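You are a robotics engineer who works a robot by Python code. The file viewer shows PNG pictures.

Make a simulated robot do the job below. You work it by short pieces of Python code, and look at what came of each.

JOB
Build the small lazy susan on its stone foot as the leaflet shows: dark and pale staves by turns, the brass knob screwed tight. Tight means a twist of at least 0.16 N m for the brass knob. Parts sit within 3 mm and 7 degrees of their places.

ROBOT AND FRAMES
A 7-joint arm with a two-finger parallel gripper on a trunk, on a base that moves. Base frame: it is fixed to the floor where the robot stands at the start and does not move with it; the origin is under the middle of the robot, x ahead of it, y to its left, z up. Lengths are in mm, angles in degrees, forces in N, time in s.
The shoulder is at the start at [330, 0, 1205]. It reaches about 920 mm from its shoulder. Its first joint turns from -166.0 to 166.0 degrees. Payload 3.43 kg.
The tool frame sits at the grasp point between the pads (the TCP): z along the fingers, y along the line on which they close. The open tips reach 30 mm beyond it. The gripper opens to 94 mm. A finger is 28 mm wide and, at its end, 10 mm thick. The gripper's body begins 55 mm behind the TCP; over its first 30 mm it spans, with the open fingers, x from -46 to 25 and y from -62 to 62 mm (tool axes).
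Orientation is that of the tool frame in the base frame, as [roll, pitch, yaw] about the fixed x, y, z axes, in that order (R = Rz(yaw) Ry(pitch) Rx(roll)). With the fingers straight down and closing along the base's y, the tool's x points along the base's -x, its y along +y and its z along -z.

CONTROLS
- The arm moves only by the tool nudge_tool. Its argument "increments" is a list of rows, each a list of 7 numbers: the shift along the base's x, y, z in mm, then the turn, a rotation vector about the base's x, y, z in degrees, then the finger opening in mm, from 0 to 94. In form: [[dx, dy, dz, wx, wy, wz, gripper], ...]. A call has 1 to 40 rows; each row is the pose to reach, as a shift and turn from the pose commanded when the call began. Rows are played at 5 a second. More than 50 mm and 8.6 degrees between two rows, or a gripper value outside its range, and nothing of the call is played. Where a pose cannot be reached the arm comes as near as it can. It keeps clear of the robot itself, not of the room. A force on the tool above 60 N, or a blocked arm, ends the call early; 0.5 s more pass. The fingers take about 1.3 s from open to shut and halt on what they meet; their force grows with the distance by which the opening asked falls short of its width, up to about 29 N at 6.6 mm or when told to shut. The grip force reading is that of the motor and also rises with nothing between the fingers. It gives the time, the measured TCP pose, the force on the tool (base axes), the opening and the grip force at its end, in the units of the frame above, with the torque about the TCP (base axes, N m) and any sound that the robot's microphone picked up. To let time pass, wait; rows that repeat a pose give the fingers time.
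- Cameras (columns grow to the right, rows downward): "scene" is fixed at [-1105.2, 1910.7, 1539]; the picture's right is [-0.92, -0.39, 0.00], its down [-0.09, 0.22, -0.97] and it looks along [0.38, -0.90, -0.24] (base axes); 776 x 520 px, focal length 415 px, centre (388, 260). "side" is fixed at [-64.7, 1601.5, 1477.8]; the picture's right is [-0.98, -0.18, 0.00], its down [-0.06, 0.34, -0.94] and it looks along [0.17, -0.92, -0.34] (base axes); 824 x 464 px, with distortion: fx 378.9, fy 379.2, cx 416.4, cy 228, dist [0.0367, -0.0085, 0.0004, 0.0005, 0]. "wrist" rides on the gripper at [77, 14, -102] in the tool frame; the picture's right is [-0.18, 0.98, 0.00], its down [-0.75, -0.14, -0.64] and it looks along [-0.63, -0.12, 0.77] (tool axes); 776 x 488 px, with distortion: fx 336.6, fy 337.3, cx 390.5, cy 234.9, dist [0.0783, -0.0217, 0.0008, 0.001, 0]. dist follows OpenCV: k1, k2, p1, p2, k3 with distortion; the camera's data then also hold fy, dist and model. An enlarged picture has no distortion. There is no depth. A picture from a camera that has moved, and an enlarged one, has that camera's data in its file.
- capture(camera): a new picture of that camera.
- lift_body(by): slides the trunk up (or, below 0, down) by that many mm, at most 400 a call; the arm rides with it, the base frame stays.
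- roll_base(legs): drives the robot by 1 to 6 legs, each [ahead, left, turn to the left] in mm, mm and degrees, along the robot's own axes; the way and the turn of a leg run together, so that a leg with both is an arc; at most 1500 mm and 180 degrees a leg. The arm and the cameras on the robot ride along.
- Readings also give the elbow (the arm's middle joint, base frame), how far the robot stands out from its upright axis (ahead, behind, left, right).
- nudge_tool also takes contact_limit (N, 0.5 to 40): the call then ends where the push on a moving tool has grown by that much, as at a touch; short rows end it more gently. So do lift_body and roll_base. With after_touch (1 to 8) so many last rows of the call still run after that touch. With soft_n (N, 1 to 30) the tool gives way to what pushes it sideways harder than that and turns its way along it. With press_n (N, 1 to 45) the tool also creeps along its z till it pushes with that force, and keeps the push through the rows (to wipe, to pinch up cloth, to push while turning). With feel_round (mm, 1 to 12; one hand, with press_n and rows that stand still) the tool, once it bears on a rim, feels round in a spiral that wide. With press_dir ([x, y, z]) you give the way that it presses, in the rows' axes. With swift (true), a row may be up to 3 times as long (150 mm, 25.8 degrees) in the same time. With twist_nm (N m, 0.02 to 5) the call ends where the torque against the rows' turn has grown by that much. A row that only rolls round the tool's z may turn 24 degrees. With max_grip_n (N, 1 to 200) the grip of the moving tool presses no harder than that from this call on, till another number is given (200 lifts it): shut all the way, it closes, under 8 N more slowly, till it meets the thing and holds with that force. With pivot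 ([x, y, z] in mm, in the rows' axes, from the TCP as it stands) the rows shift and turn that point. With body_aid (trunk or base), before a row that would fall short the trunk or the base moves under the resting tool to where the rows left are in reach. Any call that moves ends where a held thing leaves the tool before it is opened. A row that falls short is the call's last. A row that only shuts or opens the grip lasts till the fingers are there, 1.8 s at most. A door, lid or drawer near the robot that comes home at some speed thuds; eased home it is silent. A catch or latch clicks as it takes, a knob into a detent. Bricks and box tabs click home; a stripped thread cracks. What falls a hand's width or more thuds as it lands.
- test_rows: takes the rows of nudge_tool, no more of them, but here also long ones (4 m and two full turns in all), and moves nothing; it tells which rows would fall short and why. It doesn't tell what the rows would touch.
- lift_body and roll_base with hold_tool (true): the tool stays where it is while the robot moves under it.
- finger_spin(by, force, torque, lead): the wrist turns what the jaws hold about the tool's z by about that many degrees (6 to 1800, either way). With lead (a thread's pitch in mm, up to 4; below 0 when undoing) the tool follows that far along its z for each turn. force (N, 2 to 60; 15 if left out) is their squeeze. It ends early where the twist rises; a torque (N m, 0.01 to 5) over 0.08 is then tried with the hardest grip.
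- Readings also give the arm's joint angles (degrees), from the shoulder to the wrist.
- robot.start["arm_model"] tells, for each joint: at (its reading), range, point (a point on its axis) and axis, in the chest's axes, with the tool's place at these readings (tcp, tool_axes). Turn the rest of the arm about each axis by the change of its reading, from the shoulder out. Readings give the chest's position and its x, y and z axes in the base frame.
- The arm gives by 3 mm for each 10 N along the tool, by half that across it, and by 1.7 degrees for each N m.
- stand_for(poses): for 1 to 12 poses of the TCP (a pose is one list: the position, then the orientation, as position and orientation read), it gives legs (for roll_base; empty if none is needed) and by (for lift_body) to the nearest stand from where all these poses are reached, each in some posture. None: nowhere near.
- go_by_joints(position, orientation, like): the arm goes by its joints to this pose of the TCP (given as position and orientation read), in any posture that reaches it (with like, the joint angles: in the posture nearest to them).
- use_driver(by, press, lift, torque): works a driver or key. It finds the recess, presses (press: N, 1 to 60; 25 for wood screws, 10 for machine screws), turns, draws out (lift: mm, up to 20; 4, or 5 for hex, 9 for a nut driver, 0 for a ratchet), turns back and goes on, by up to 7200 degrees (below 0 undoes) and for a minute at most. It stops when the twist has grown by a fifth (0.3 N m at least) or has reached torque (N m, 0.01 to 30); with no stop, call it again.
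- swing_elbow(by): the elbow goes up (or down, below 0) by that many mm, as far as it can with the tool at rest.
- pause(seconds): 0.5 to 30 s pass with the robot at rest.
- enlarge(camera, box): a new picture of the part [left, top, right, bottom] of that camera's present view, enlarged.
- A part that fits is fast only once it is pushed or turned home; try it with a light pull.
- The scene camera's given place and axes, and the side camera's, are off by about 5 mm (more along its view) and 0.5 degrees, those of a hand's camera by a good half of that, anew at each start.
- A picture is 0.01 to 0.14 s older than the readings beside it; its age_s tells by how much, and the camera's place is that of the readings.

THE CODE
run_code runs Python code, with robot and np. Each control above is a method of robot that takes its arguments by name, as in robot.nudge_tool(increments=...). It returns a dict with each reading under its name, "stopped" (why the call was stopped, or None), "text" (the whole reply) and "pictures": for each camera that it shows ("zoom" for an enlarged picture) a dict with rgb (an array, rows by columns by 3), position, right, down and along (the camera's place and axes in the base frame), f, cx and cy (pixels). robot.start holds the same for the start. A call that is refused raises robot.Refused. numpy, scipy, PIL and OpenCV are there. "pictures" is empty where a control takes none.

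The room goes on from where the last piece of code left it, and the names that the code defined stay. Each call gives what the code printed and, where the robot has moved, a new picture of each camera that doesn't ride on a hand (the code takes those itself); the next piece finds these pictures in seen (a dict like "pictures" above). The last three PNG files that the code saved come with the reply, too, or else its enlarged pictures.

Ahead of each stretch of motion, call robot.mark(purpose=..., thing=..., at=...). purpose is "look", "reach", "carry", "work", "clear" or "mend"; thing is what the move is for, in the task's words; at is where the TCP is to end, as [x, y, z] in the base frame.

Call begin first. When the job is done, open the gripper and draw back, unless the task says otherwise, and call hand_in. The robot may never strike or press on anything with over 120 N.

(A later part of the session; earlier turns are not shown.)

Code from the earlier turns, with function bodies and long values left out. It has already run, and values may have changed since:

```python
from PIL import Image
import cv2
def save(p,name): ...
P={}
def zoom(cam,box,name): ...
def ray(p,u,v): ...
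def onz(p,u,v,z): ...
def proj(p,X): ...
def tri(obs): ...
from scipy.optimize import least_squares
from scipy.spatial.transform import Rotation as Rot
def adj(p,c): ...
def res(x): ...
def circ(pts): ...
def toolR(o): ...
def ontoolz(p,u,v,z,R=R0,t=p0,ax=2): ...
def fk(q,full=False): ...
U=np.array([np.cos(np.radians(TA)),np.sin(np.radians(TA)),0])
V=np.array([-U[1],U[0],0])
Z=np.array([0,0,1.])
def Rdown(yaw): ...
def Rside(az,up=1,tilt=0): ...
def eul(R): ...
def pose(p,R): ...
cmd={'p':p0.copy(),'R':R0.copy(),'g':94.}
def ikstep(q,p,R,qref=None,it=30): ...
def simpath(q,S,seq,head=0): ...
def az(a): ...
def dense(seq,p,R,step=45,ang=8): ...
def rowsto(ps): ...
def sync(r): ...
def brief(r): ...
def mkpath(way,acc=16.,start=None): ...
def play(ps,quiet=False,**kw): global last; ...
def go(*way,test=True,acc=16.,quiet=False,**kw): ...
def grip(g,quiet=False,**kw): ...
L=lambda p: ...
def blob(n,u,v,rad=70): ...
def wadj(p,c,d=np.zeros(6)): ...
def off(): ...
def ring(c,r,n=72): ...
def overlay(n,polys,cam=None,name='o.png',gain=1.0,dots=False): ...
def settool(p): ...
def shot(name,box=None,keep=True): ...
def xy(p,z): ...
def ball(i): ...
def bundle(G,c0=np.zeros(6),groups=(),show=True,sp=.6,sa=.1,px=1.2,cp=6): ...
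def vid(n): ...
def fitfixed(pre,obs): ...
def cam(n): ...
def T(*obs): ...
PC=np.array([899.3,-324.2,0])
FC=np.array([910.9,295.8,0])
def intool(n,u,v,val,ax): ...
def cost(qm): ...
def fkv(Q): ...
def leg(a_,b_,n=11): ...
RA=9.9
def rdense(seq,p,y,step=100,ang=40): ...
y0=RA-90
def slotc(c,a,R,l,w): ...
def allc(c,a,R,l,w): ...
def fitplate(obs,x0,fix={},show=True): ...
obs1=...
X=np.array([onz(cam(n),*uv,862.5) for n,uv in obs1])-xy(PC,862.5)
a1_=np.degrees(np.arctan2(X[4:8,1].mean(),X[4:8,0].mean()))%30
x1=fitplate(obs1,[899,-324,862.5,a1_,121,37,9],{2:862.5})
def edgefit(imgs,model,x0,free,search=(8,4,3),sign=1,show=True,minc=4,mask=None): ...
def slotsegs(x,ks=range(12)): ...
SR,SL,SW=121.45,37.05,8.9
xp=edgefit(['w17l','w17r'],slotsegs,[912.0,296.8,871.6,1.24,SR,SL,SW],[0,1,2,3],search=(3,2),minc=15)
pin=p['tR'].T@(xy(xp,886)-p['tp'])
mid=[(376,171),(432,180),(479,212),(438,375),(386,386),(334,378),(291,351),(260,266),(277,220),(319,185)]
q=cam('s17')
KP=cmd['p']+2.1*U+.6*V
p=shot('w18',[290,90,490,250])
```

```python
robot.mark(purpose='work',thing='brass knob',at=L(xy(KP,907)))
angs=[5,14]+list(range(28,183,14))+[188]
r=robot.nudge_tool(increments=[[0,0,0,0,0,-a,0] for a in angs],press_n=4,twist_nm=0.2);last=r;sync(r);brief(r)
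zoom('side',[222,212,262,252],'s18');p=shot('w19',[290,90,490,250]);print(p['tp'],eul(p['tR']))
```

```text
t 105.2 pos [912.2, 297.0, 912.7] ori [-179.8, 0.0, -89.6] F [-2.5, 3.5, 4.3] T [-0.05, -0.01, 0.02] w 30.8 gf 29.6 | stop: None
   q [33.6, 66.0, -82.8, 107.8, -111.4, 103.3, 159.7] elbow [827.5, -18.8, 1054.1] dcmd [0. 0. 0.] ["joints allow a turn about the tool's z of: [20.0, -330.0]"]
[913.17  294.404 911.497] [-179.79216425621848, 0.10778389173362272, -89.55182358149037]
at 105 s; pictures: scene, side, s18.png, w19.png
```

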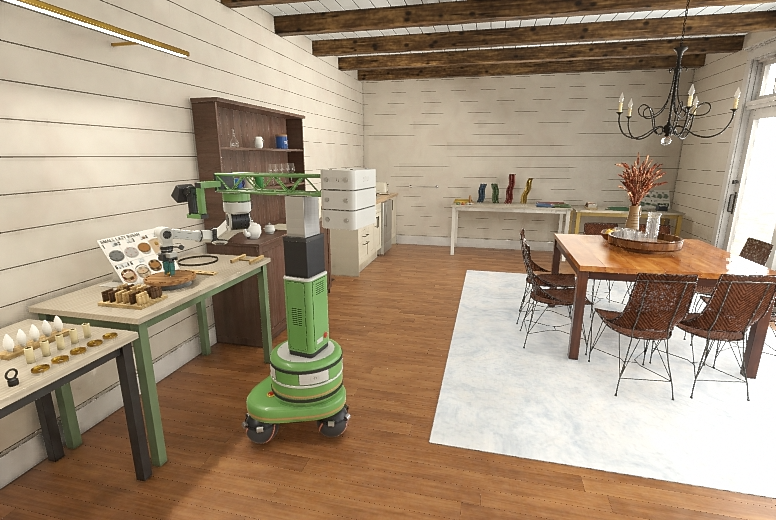

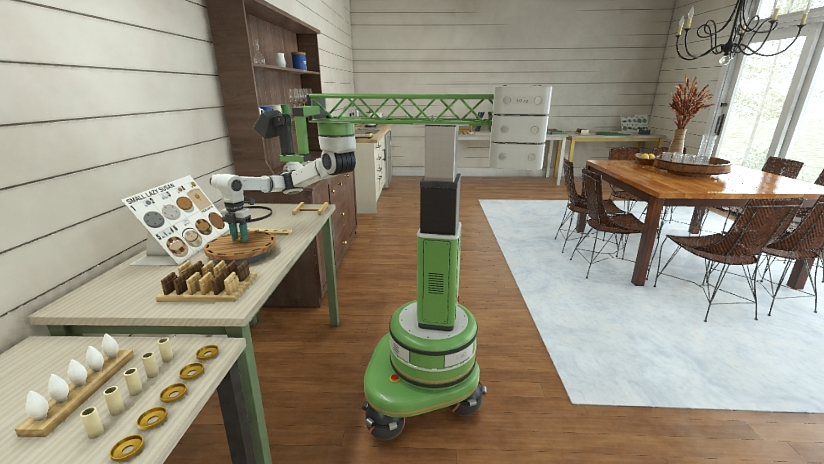

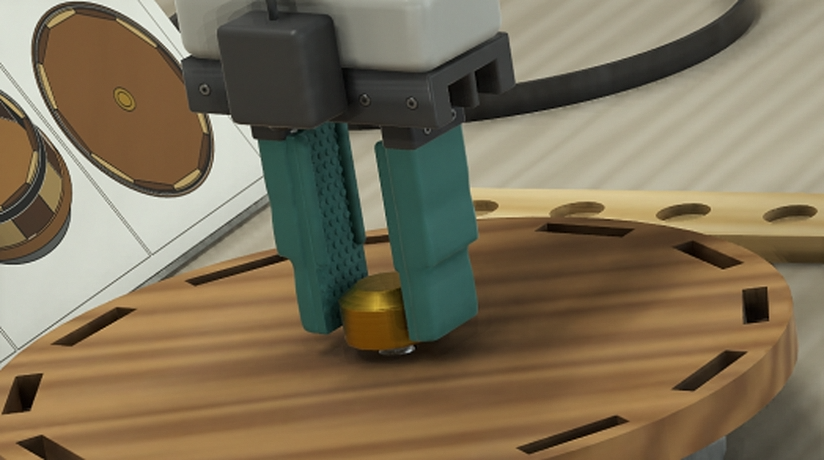

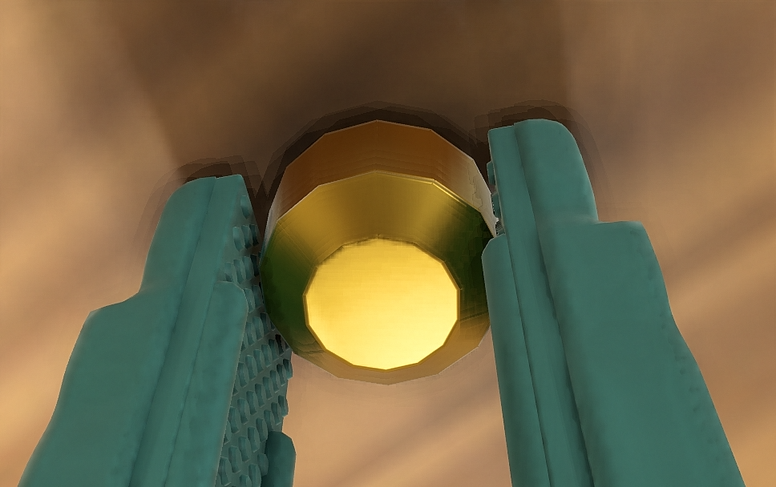

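```python
r=robot.finger_spin(by=1800,lead=1.25,torque=0.24);last=r;sync(r);brief(r)
zoom('side',[222,212,262,252],'s18');p=shot('w20',[290,90,490,250]);print(p['tp'],eul(p['tR']))
```

```text
t 163.8 pos [911.4, 295.5, 911.6] ori [-179.9, 0.4, -89.7] F [0.8, -0.8, 0.8] T [-0.03, 0.02, -0.01] w 47.9 gf 0.1 | stop: None
   q [31.3, 90.7, -104.1, 107.0, -93.4, 75.9, 165.8] elbow [862.1, -23.0, 1195.5] dcmd [0. 0. 0.] ['mean force: [0.12, 0.3, -0.53]', 'fingers rolled: 900.0', 'strokes: 6']
[911.04  294.355 912.072] [179.99502129776758, 0.501590896623055, -89.74028436849389]
at 164 s; pictures: scene, side, s18.png, w20.png
```

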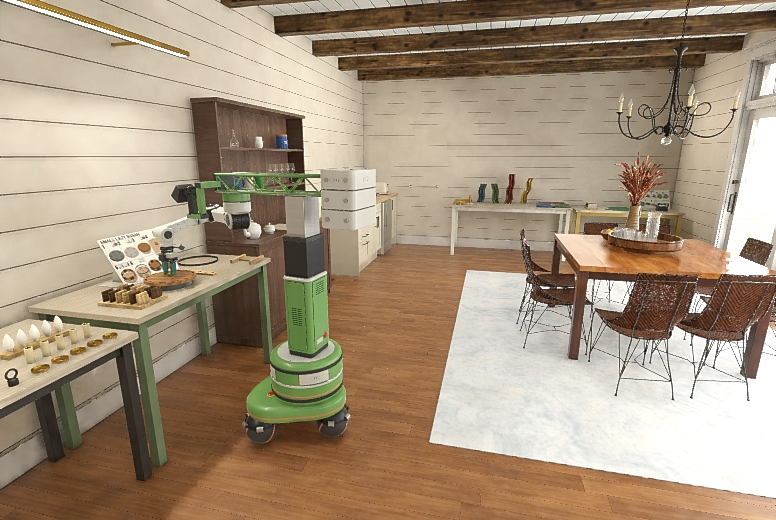

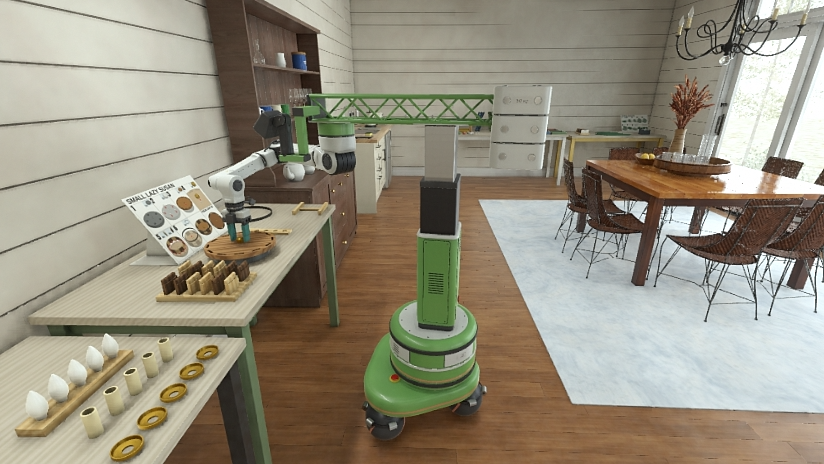

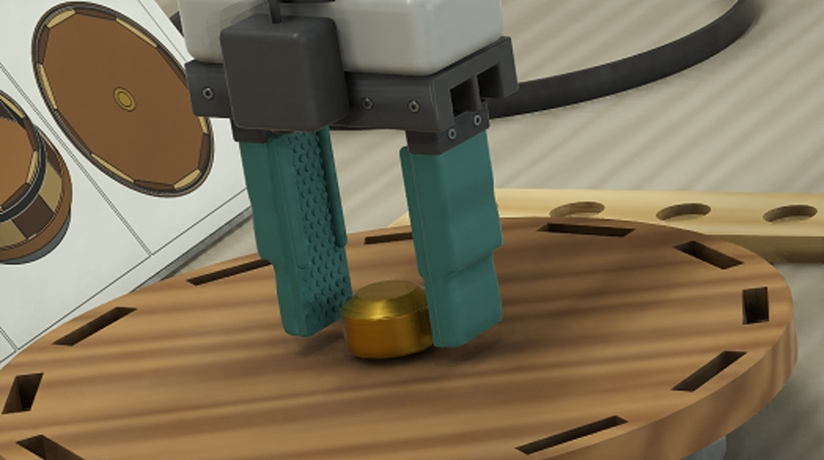

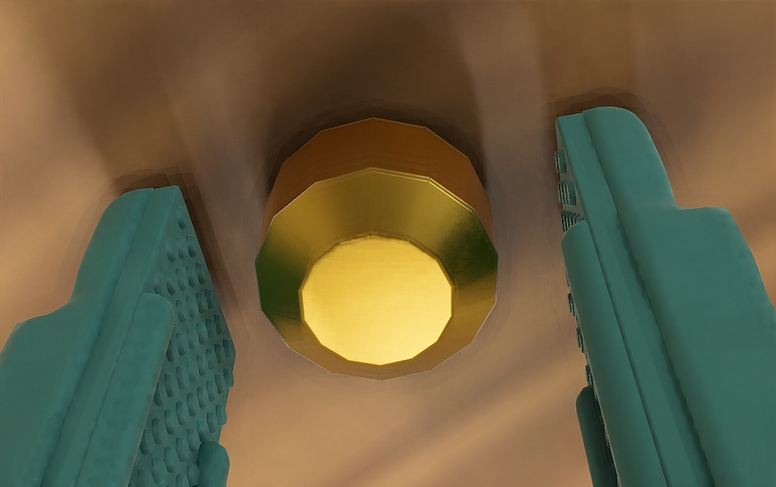

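```python
r=robot.finger_spin(by=900,lead=1.25,torque=0.24);last=r;sync(r);brief(r)
zoom('side',[222,212,262,252],'s18');p=shot('w21',[290,90,490,250]);print(p['tp'],eul(p['tR']))
```

```text
t 207.9 pos [912.8, 295.6, 909.7] ori [-179.8, -0.8, 96.6] F [0.7, 0.1, -0.2] T [0.03, 0.0, -0.05] w 47.9 gf 0.1 | stop: the twist at the wrist rose to the torque asked for
   q [30.0, 95.1, -108.5, 106.6, -89.8, 70.1, -21.0] elbow [863.1, -15.1, 1225.5] dcmd [0. 0. 0.] ['mean force: [-0.17, 0.26, 0.21]', 'fingers rolled: 388.0', 'strokes: 5', 'stopped: the twist at the wrist rose to the torque asked for']
[913.37  297.167 908.491] [-179.784133221704, -0.8802545628749325, 96.7846605033612]
at 208 s; pictures: scene, side, s18.png, w21.png
```

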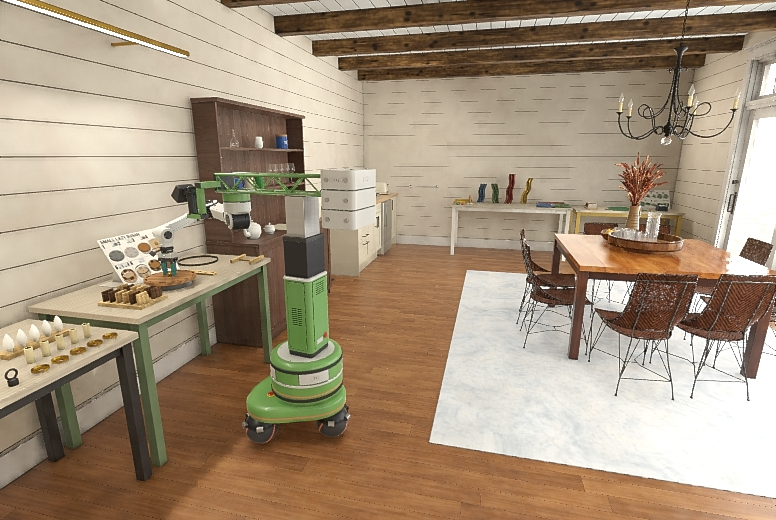

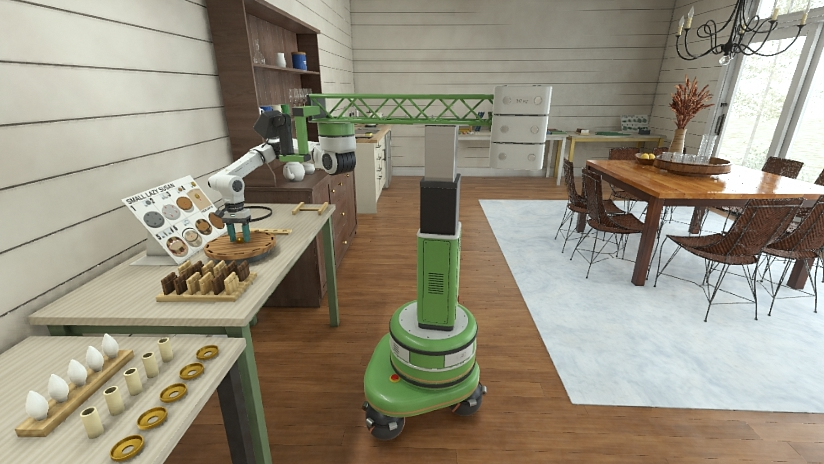

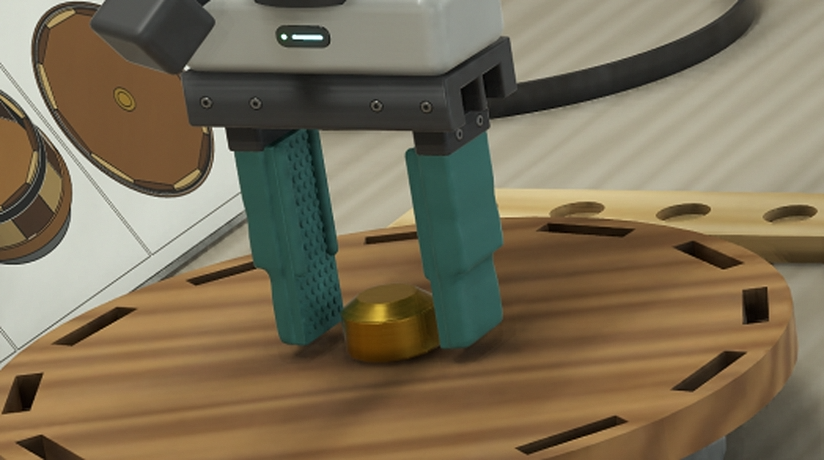

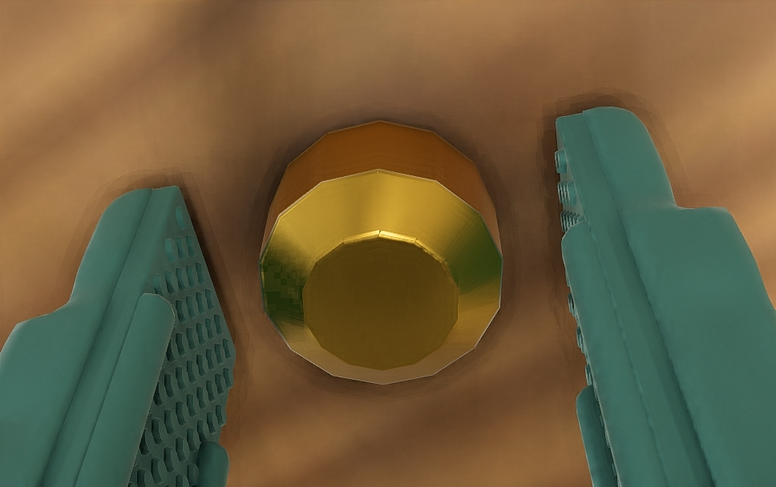

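```python
c=np.array([912.8,296.2,909.2]);cmd['p']=c.copy();cmd['R']=toolR([180,-.6,96.7]);cmd['g']=48
RU=az(RA);RV=az(RA+90)
def rackpos(col,row): return np.array([756.2,511.4,0])+row*40.05*RU+(91 if col=='B' else 0)*RV
robot.mark(purpose='reach',thing='dark stave',at=L(xy(rackpos('A',0),899)))
go(dict(p=xy(c,965),b=35),dict(p=xy(rackpos('A',0),975),R=Rdown(y0),g=30,b=30),dict(p=xy(rackpos('A',0),945),g=28,v=20))
p=shot('w22');print(p['tp'],eul(p['tR']),eul(cmd['R']));shot('w22z',[270,0,590,200]);
```

```text
t 210.3 pos [754.1, 511.3, 944.4] ori [-179.9, -0.3, 99.9] F [0.6, 0.5, 0.1] T [0.01, -0.03, 0.02] w 27.7 gf 0.0 | stop: None
   q [-7.0, 96.9, -104.6, 104.0, -86.6, 73.8, 9.9] elbow [885.2, 220.6, 1238.0] dcmd [-2.1 -0.1 -0.6] ["joints allow a turn about the tool's z of: [160.0, -180.0]"]
[754.653 510.91  944.402] [-179.87993684235684, -0.3217301462730624, 99.8981155201237] [-179.99999999999997, 0.0, 99.90000000000002]
at 210 s; pictures: scene, side, w22.png, w22z.png
```

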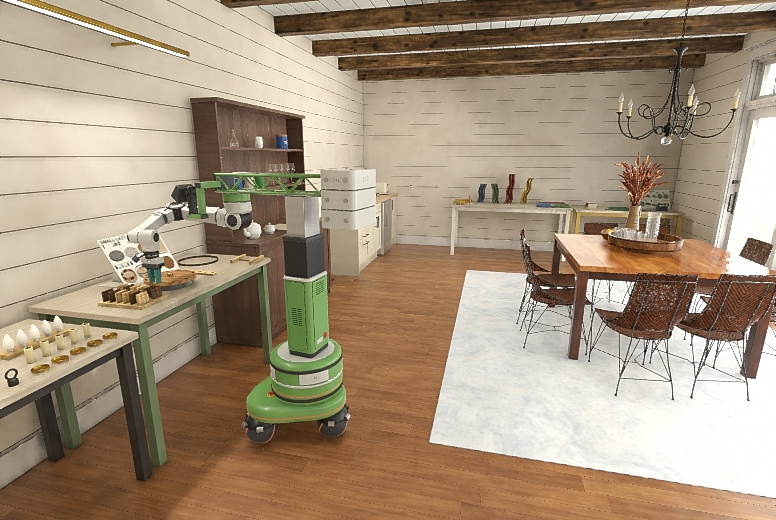

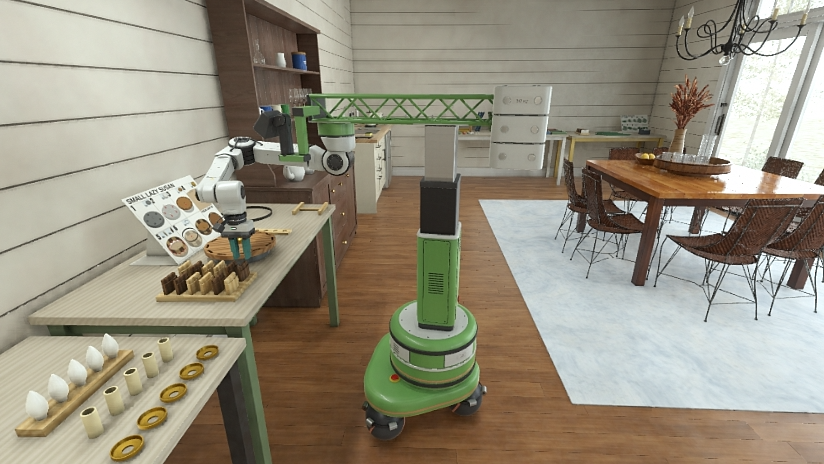

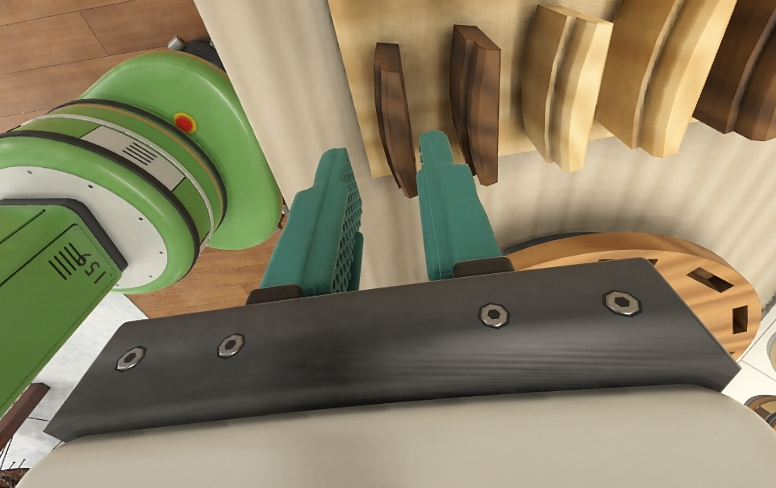

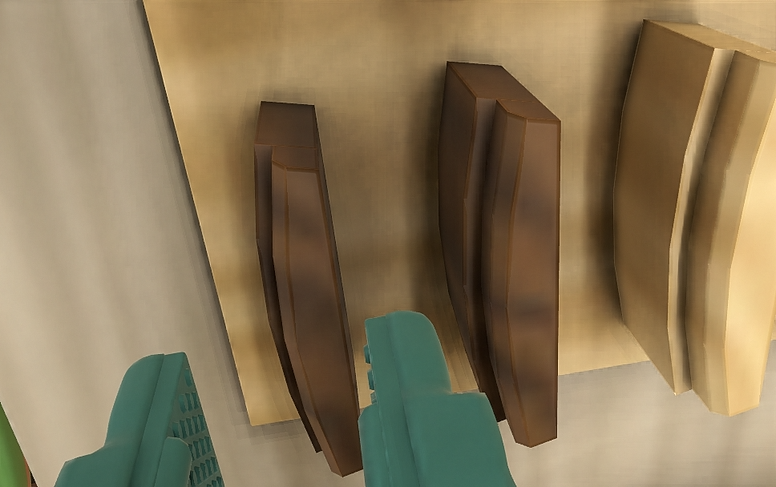

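```python
for n,b in (('w22a',[360,15,520,115]),('w22b',[360,105,520,205]),('w22c',[500,0,776,175])):
    p=shot(n,b,keep=False);Image.fromarray(np.clip(255*(p['rgb']/255.)**.7*1.1,0,255).astype(np.uint8)).save(n+'.png')
```

```text
at 210 s; pictures: w22a.png, w22b.png, w22c.png
```

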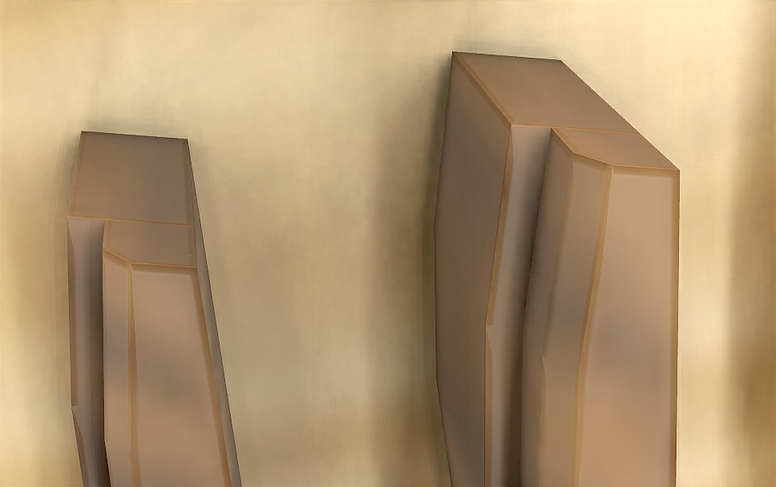

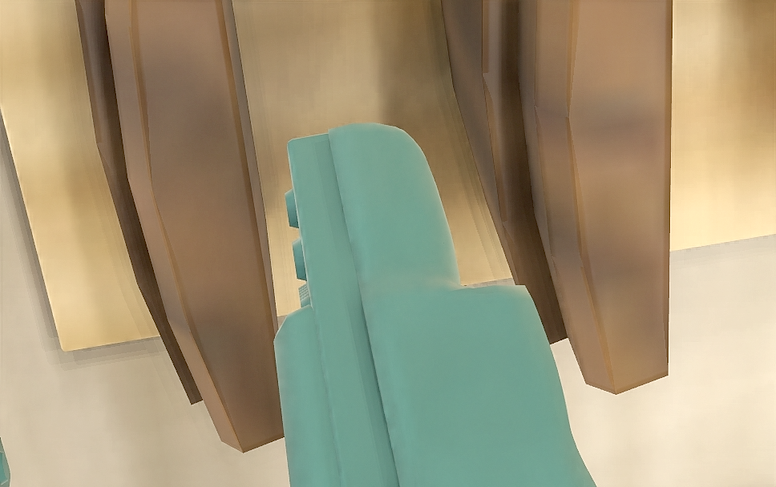

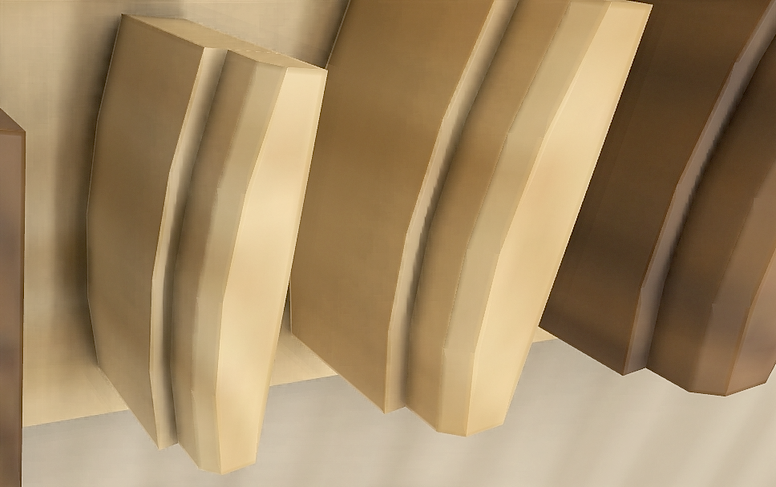

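```python
def loc(X): d=np.array(X)-xy(rackpos('A',0),0);return np.array([d@RU,d@RV,d[2]])
qa_,qb_=cam('w22a'),cam('w22b')
def zfor(u0,u1,q=qa_):
    a,b=onz(q,*u0,850),onz(q,*u1,850);o=q['position'];s=40.05/np.linalg.norm(a-b);return o[2]+(850-o[2])*s
zb,zs,ztp=zfor((188,139),(561,59)),zfor((67,216),(512,124)),zfor((197,267),(680,169));print(zb,zs,ztp)
for nm,uv,z in [('bot out',(452,51),zb),('bot in',(561,59),zb),('bot facet',(434,228),zb),('step out',(512,124),zs),('step facet',(485,324),zs),('rebate',(553,127),zs),('step in',(634,131),zs),('top out',(612,165),ztp),('top in',(680,169),ztp),('A0 bot out',(81,131),zb),('A0 bot in',(188,139),zb),('A0 top in',(197,267),ztp)]: print(nm,loc(onz(qa_,*uv,z)))
for nm,uv,z in [('far top in',(668,376),ztp),('far top out',(617,394),ztp),('far facet top',(580,250),ztp),('A0 far top out',(243,452),ztp),('A0 far step out',(192,405),zs)]: print(nm,loc(onz(qb_,*uv,z)))
print('tool',loc(P['w22']['tp']))
```

```text
838.2261360952936 876.1940834632219 890.0245282201257
bot out [ 37.687  33.917 838.226]
bot in [ 48.959  31.072 838.226]
bot facet [ 34.509  17.079 838.226]
step out [ 37.823  33.946 876.194]
step facet [ 34.535  17.576 876.194]
rebate [ 41.354  33.05  876.194]
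step in [ 48.35   31.43  876.194]
top out [ 43.604  32.401 890.025]
top in [ 49.06   31.087 890.025]
A0 bot out [ -2.37   33.759 838.226]
A0 bot in [  8.909  30.874 838.226]
A0 top in [  9.01   30.95  890.025]
far top in [ 49.201 -29.822 890.025]
far top out [ 43.903 -31.09  890.025]
far facet top [ 40.376 -13.447 890.025]
A0 far top out [  3.691 -31.179 890.025]
A0 far step out [ -2.027 -32.779 876.194]
tool [ -1.608  -0.217 944.402]
at 210 s; pictures: none, as the robot has not moved
```

```python
t=xy(cmd['p']+3.35*RU+.8*RV,898);PICK0=t.copy()
ps=mkpath([dict(p=xy(t,925),v=20,b=5),dict(p=t,v=12)])
r=play(ps+[(t,cmd['R'],28),(t,cmd['R'],0)])
p=shot('w23',[290,0,490,280],keep=False);print(loc(p['tp']))
AL0=181.24
def slotpos(a,r=122.05): return np.array([PCX[0],PCX[1],0])+r*az(a)
PCX=np.array([912.0,296.2])
robot.mark(purpose='carry',thing='dark stave',at=L(xy(slotpos(AL0),931)))
r=go(dict(p=xy(t,918),v=10),dict(p=xy(t,975),b=25,v=30),dict(p=xy(slotpos(AL0)+[1,0,0],980),R=Rdown(AL0-270),b=20),dict(p=xy(slotpos(AL0)+[1,0,0],953),v=15))
p=shot('w24');print(p['tp'],eul(p['tR']),eul(cmd['R']))
p=shot('w24z',[290,0,490,280],keep=False);Image.fromarray(np.clip(255*(p['rgb']/255.)**.7*1.1,0,255).astype(np.uint8)).save('o.png')
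zoom('side',[245,215,285,255],'s24');
```

```text
t 212.4 pos [757.8, 514.5, 897.8] ori [-179.7, -0.3, 99.9] F [-1.5, 0.3, -0.6] T [0.01, 0.08, 0.04] w 14.5 gf 29.2 | stop: None
   q [-8.0, 92.9, -108.3, 101.5, -90.6, 71.0, 9.3] elbow [888.4, 227.3, 1209.3] dcmd [-1.6  1.7 -0.2] ['mean force: [-0.19, -0.2, 0.0]', "joints allow a turn about the tool's z of: [160.0, -180.0]"]
[  3.538   1.778 898.393]
t 215.3 pos [791.3, 292.6, 952.3] ori [-179.7, 0.0, 91.4] F [-0.4, 0.3, 0.7] T [0.0, -0.01, 0.02] w 14.5 gf 28.9 | stop: None
   q [29.9, 101.5, -105.4, 129.0, -90.4, 70.8, 6.3] elbow [861.5, -13.0, 1268.1] dcmd [ 0.3 -1.  -0.7] ["joints allow a turn about the tool's z of: [160.0, -170.0]"]
[791.72  293.764 952.988] [-179.85124347644862, -0.11231025861131333, 91.41243954547535] [180.0, 0.0, 91.24000000000001]
at 215 s; pictures: scene, side, w24.png, o.png, s24.png
```

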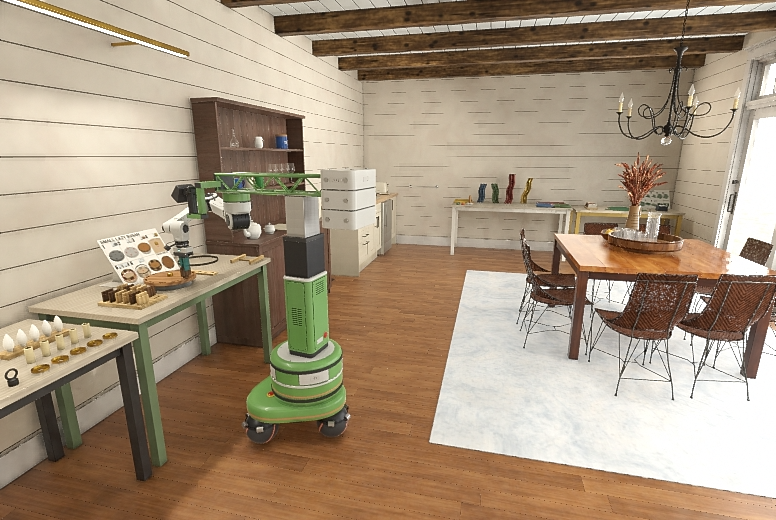

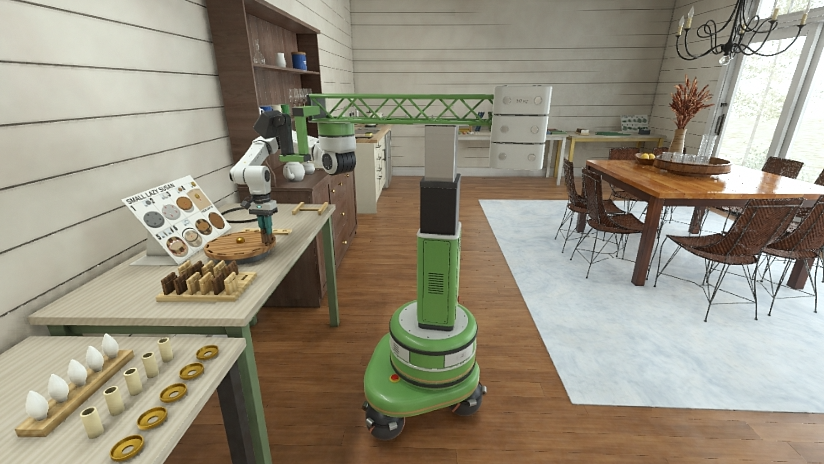

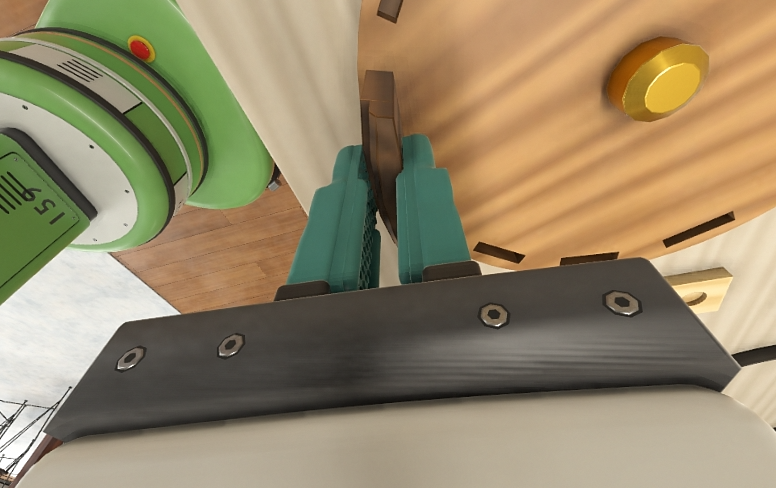

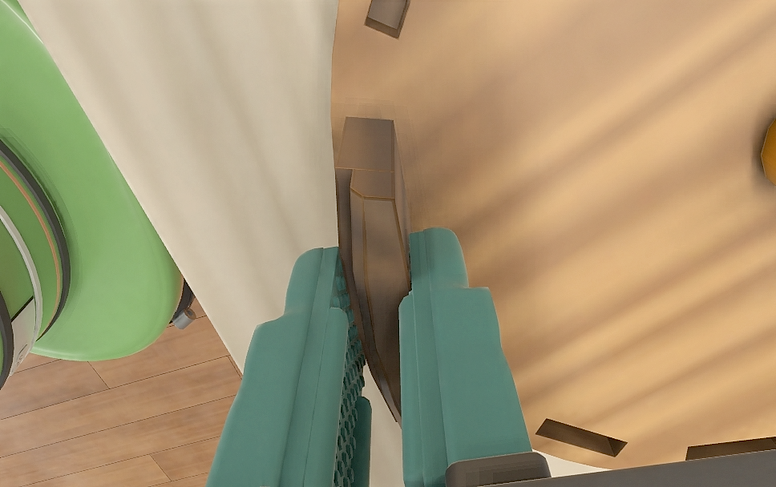

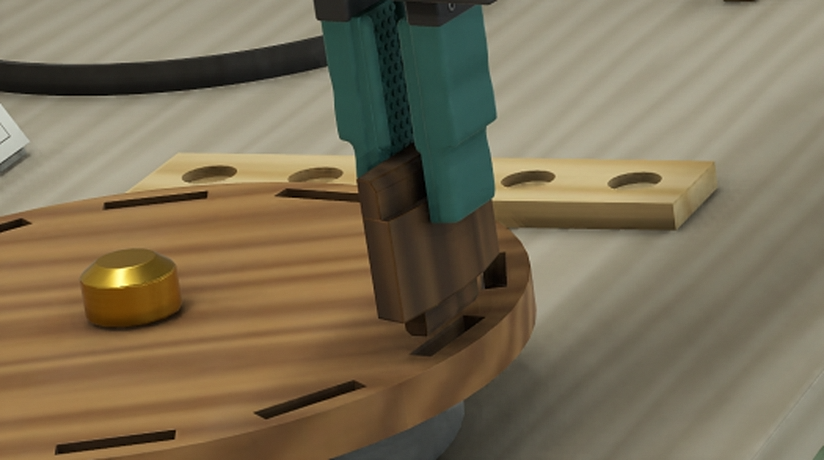

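```python
shot('w24s',[455,170,776,290],keep=False);shot('w24t',[300,0,480,110],keep=False)
def rimsegs(x,n=48):
    r=ring(x[:3],x[7],n*10+1);return [(r[10*i],r[10*i+1]) for i in range(n)]
x=edgefit(['w24s','w24t'],slotsegs,[912,296.6,871.6,1.24,SR,SL,SW],[0,1,3],search=(12,5,3),minc=12)
x=edgefit(['w24s','w24t'],slotsegs,x,[0,1,2,3],search=(3,2),minc=12)
p=P['w24'];s_=xy(x,x[2])+SR*az(x[3]+180);print('slot in tool',p['tR'].T@(s_-p['tp']),'yaw err',(x[3]+180-90)-eul(p['tR'])[2])
for z in (59,60,61): print([intool('w24z',u,v,z,2) for u,v in [(346,117),(394,120)]])
print([intool('w24z',u,v,8,2) for u,v in [(363,196),(396,198)]])
overlay('w24',[np.vstack([c,c[:1]]) for c in [slotc(x[:3],x[3]+30*k,SR,SL,SW) for k in range(12)]]+[ring(x[:3],134.5)])
q=cam('s24')
for uv in [(405,322),(407,333),(427,336),(379,317),(403,322)]:
    o,d=ray(q,*uv);print(uv,ontoolz(q,*uv,18,p['tR'],p['tp'],0),ontoolz(q,*uv,32,p['tR'],p['tp'],0))
```

```text
fit [912.083 295.339 871.6     1.403 121.45   37.05    8.9  ] n 84 med 0.94 inl 48
fit [912.671 296.426 873.449   0.681 121.45   37.05    8.9  ] n 99 med 0.2 inl 98
slot in tool [ 1.075 -0.253 79.542] yaw err -0.7319114678858938
[array([32.868, -3.5  , 59.   ]), array([30.09 ,  7.718, 59.   ])]
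[array([32.631, -3.614, 60.   ]), array([29.835,  7.676, 60.   ])]
[array([32.394, -3.727, 61.   ]), array([29.579,  7.635, 61.   ])]
[array([31.876,  2.277,  8.   ]), array([30.467,  7.9  ,  8.   ])]
(405, 322) [18.     2.529 66.73 ] [32.    -6.312 60.52 ]
(407, 333) [18.     2.386 70.891] [32.    -6.453 64.637]
(427, 336) [18.    -5.07  71.555] [ 32.    -13.829  65.294]
(379, 317) [18.    12.163 65.443] [32.     3.219 59.247]
(403, 322) [18.     3.291 66.778] [32.    -5.558 60.568]
at 215 s; pictures: o.png
```

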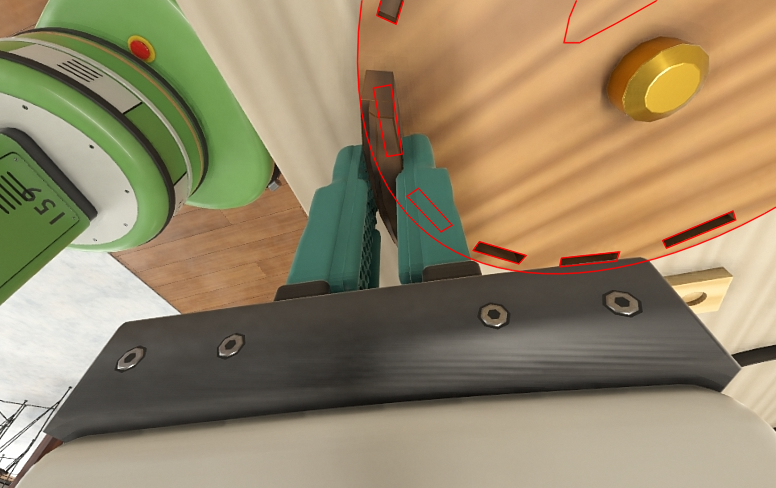

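```python
tR=p['tR'];S0=cmd['p']+tR@[1.69,-1.45,0];S0[2]=cmd['p'][2];SRt=Rot.from_euler('z',-.73,degrees=True).as_matrix()@cmd['R']
r=go(dict(p=S0-4*Z,R=SRt,v=3,b=1),dict(p=S0-21*Z,v=2),contact_limit=6)
zoom('side',[245,215,285,255],'s25');p=shot('w25');print(p['tp'],S0)
```

```text
t 217.6 pos [789.4, 296.1, 933.8] ori [-179.9, -0.1, 90.7] F [0.0, -0.1, 1.8] T [0.11, -0.03, 0.02] w 14.5 gf 29.2 | stop: None
   q [28.7, 99.7, -107.7, 128.5, -93.2, 69.9, 8.2] elbow [866.4, -4.5, 1254.4] dcmd [-0.1  0.9  1.8] ["joints allow a turn about the tool's z of: [160.0, -180.0]"]
[790.437 297.041 932.959] [789.487 295.213 953.   ]
at 218 s; pictures: scene, side, s25.png, w25.png
```

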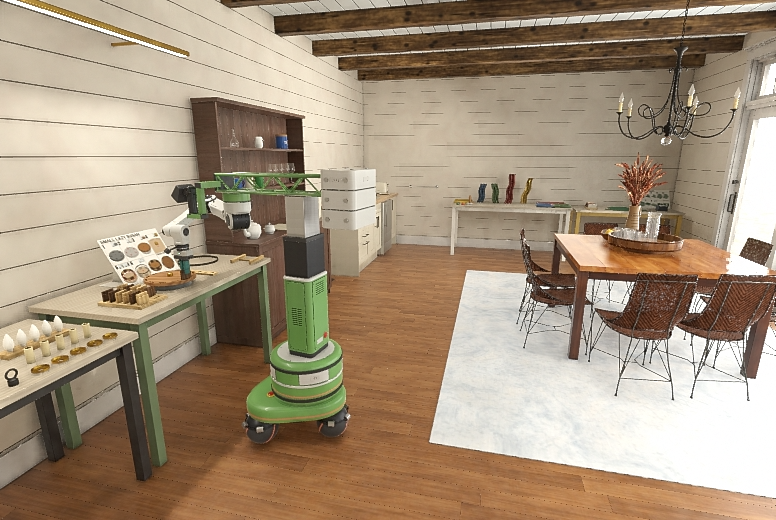

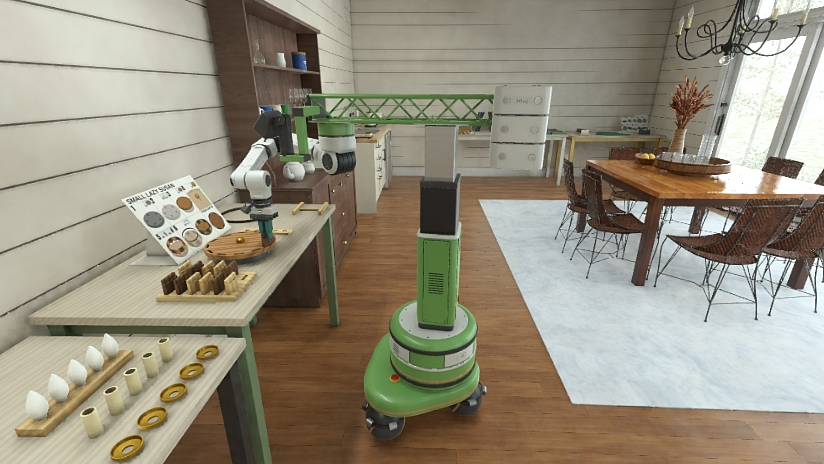

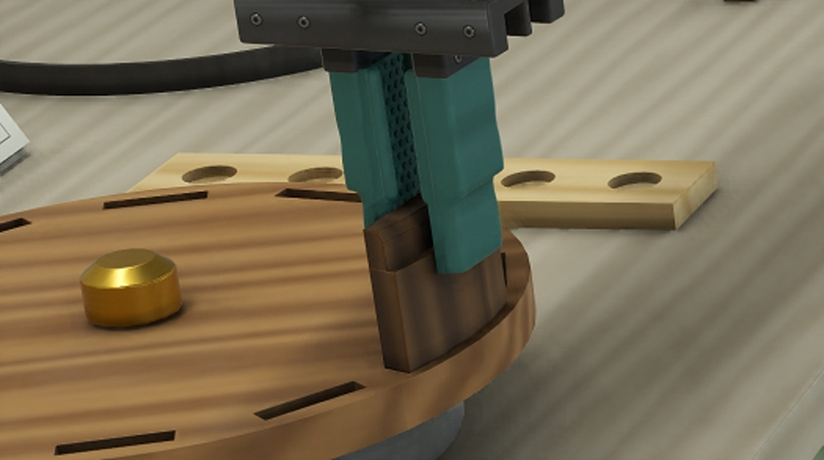

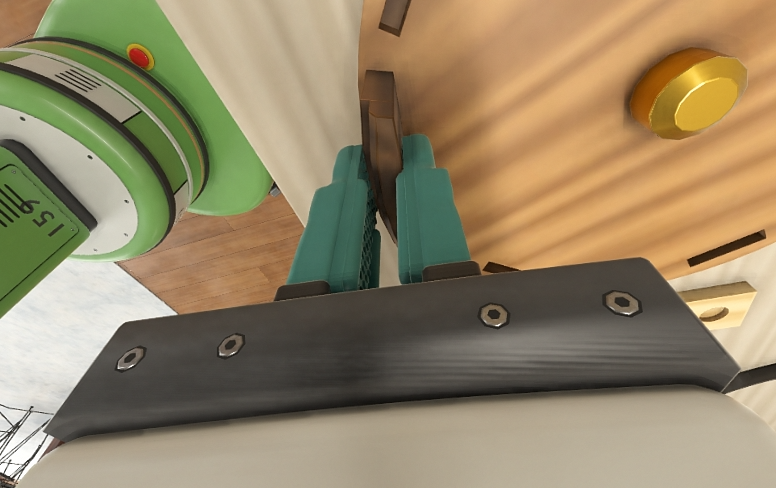

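```python
shot('w25s',[455,170,776,290],keep=False);shot('w25t',[300,0,480,110],keep=False)
x2=edgefit(['w25s','w25t'],slotsegs,x,[0,1,2,3],search=(10,5,3,2),minc=12)
p=P['w25'];s_=xy(x2,x2[2])+SR*az(x2[3]+180);print('slot in tool',p['tR'].T@(s_-p['tp']),'yaw err',(x2[3]+180-90)-eul(p['tR'])[2])
zoom('scene',[176,258,200,282],'c25');zoom('side',[255,232,279,256],'s25')
Image.fromarray(np.clip(255*(P['w25t']['rgb']/255.)**.7*1.1,0,255).astype(np.uint8)).save('o.png')
```

```text
fit [912.875 297.514 871.622   0.556 121.45   37.05    8.9  ] n 61 med 0.24 inl 57
slot in tool [-0.948  1.189 61.33 ] yaw err -0.026282119613213695
at 218 s; pictures: c25.png, s25.png, o.png
```

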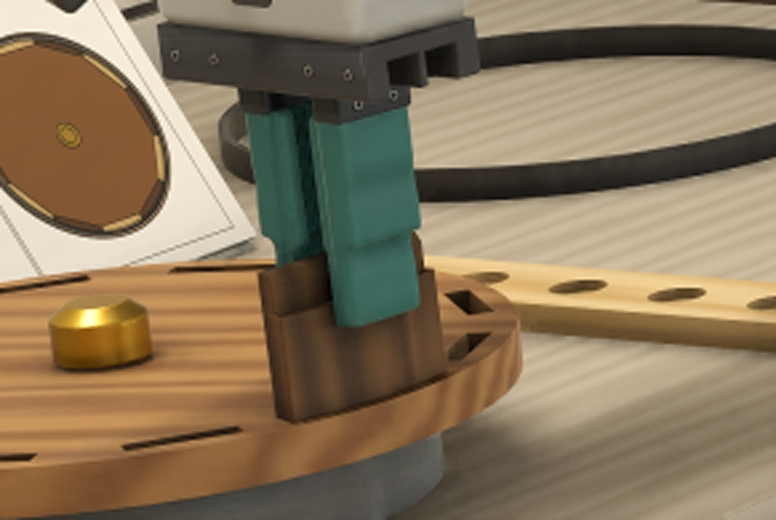

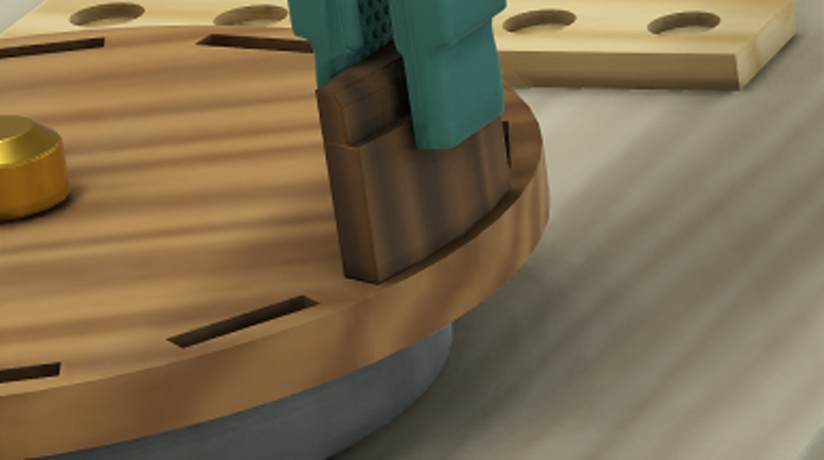

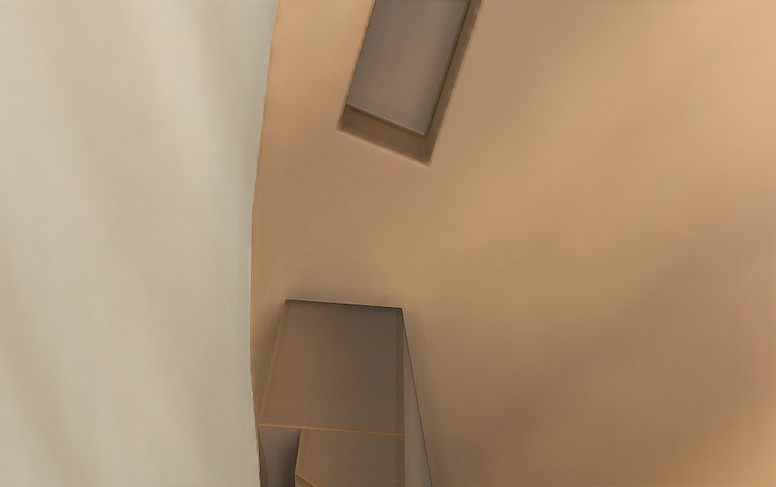

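```python
robot.mark(purpose='work',thing='dark stave',at=L(cmd['p']-1.5*Z))
c=cmd['p'].copy()
r=play([(c-.7*Z,SRt,0),(c-1.4*Z,SRt,0),(c-1.4*Z,SRt,0),(c-1.4*Z,SRt,0)])
shot('w26s',[455,170,776,290],keep=False);p=shot('w26t',[300,0,480,110],keep=False)
x2=edgefit(['w26s','w26t'],slotsegs,x2,[0,1,2,3],search=(10,5,3,2),minc=12)
s_=xy(x2,x2[2])+SR*az(x2[3]+180);print('slot in tool',p['tR'].T@(s_-p['tp']))
zoom('side',[255,232,279,256],'s26')
Image.fromarray(np.clip(255*(P['w26t']['rgb']/255.)**.7*1.1,0,255).astype(np.uint8)).save('o.png')
```

```text
t 218.4 pos [789.0, 295.8, 933.4] ori [-180.0, -0.2, 90.7] F [1.7, -0.7, 6.2] T [0.09, -0.05, 0.03] w 14.4 gf 28.9 | stop: None
   q [28.8, 99.6, -107.7, 128.7, -93.5, 69.9, 8.4] elbow [865.7, -4.5, 1249.6] dcmd [-0.5  0.6  2.8] ['mean force: [1.33, -0.42, 5.94]', "joints allow a turn about the tool's z of: [160.0, -180.0]"]
fit [912.289 296.858 872.163   0.501 121.45   37.05    8.9  ] n 51 med 0.08 inl 50
slot in tool [-0.322  1.547 60.502]
at 218 s; pictures: scene, side, s26.png, o.png
```

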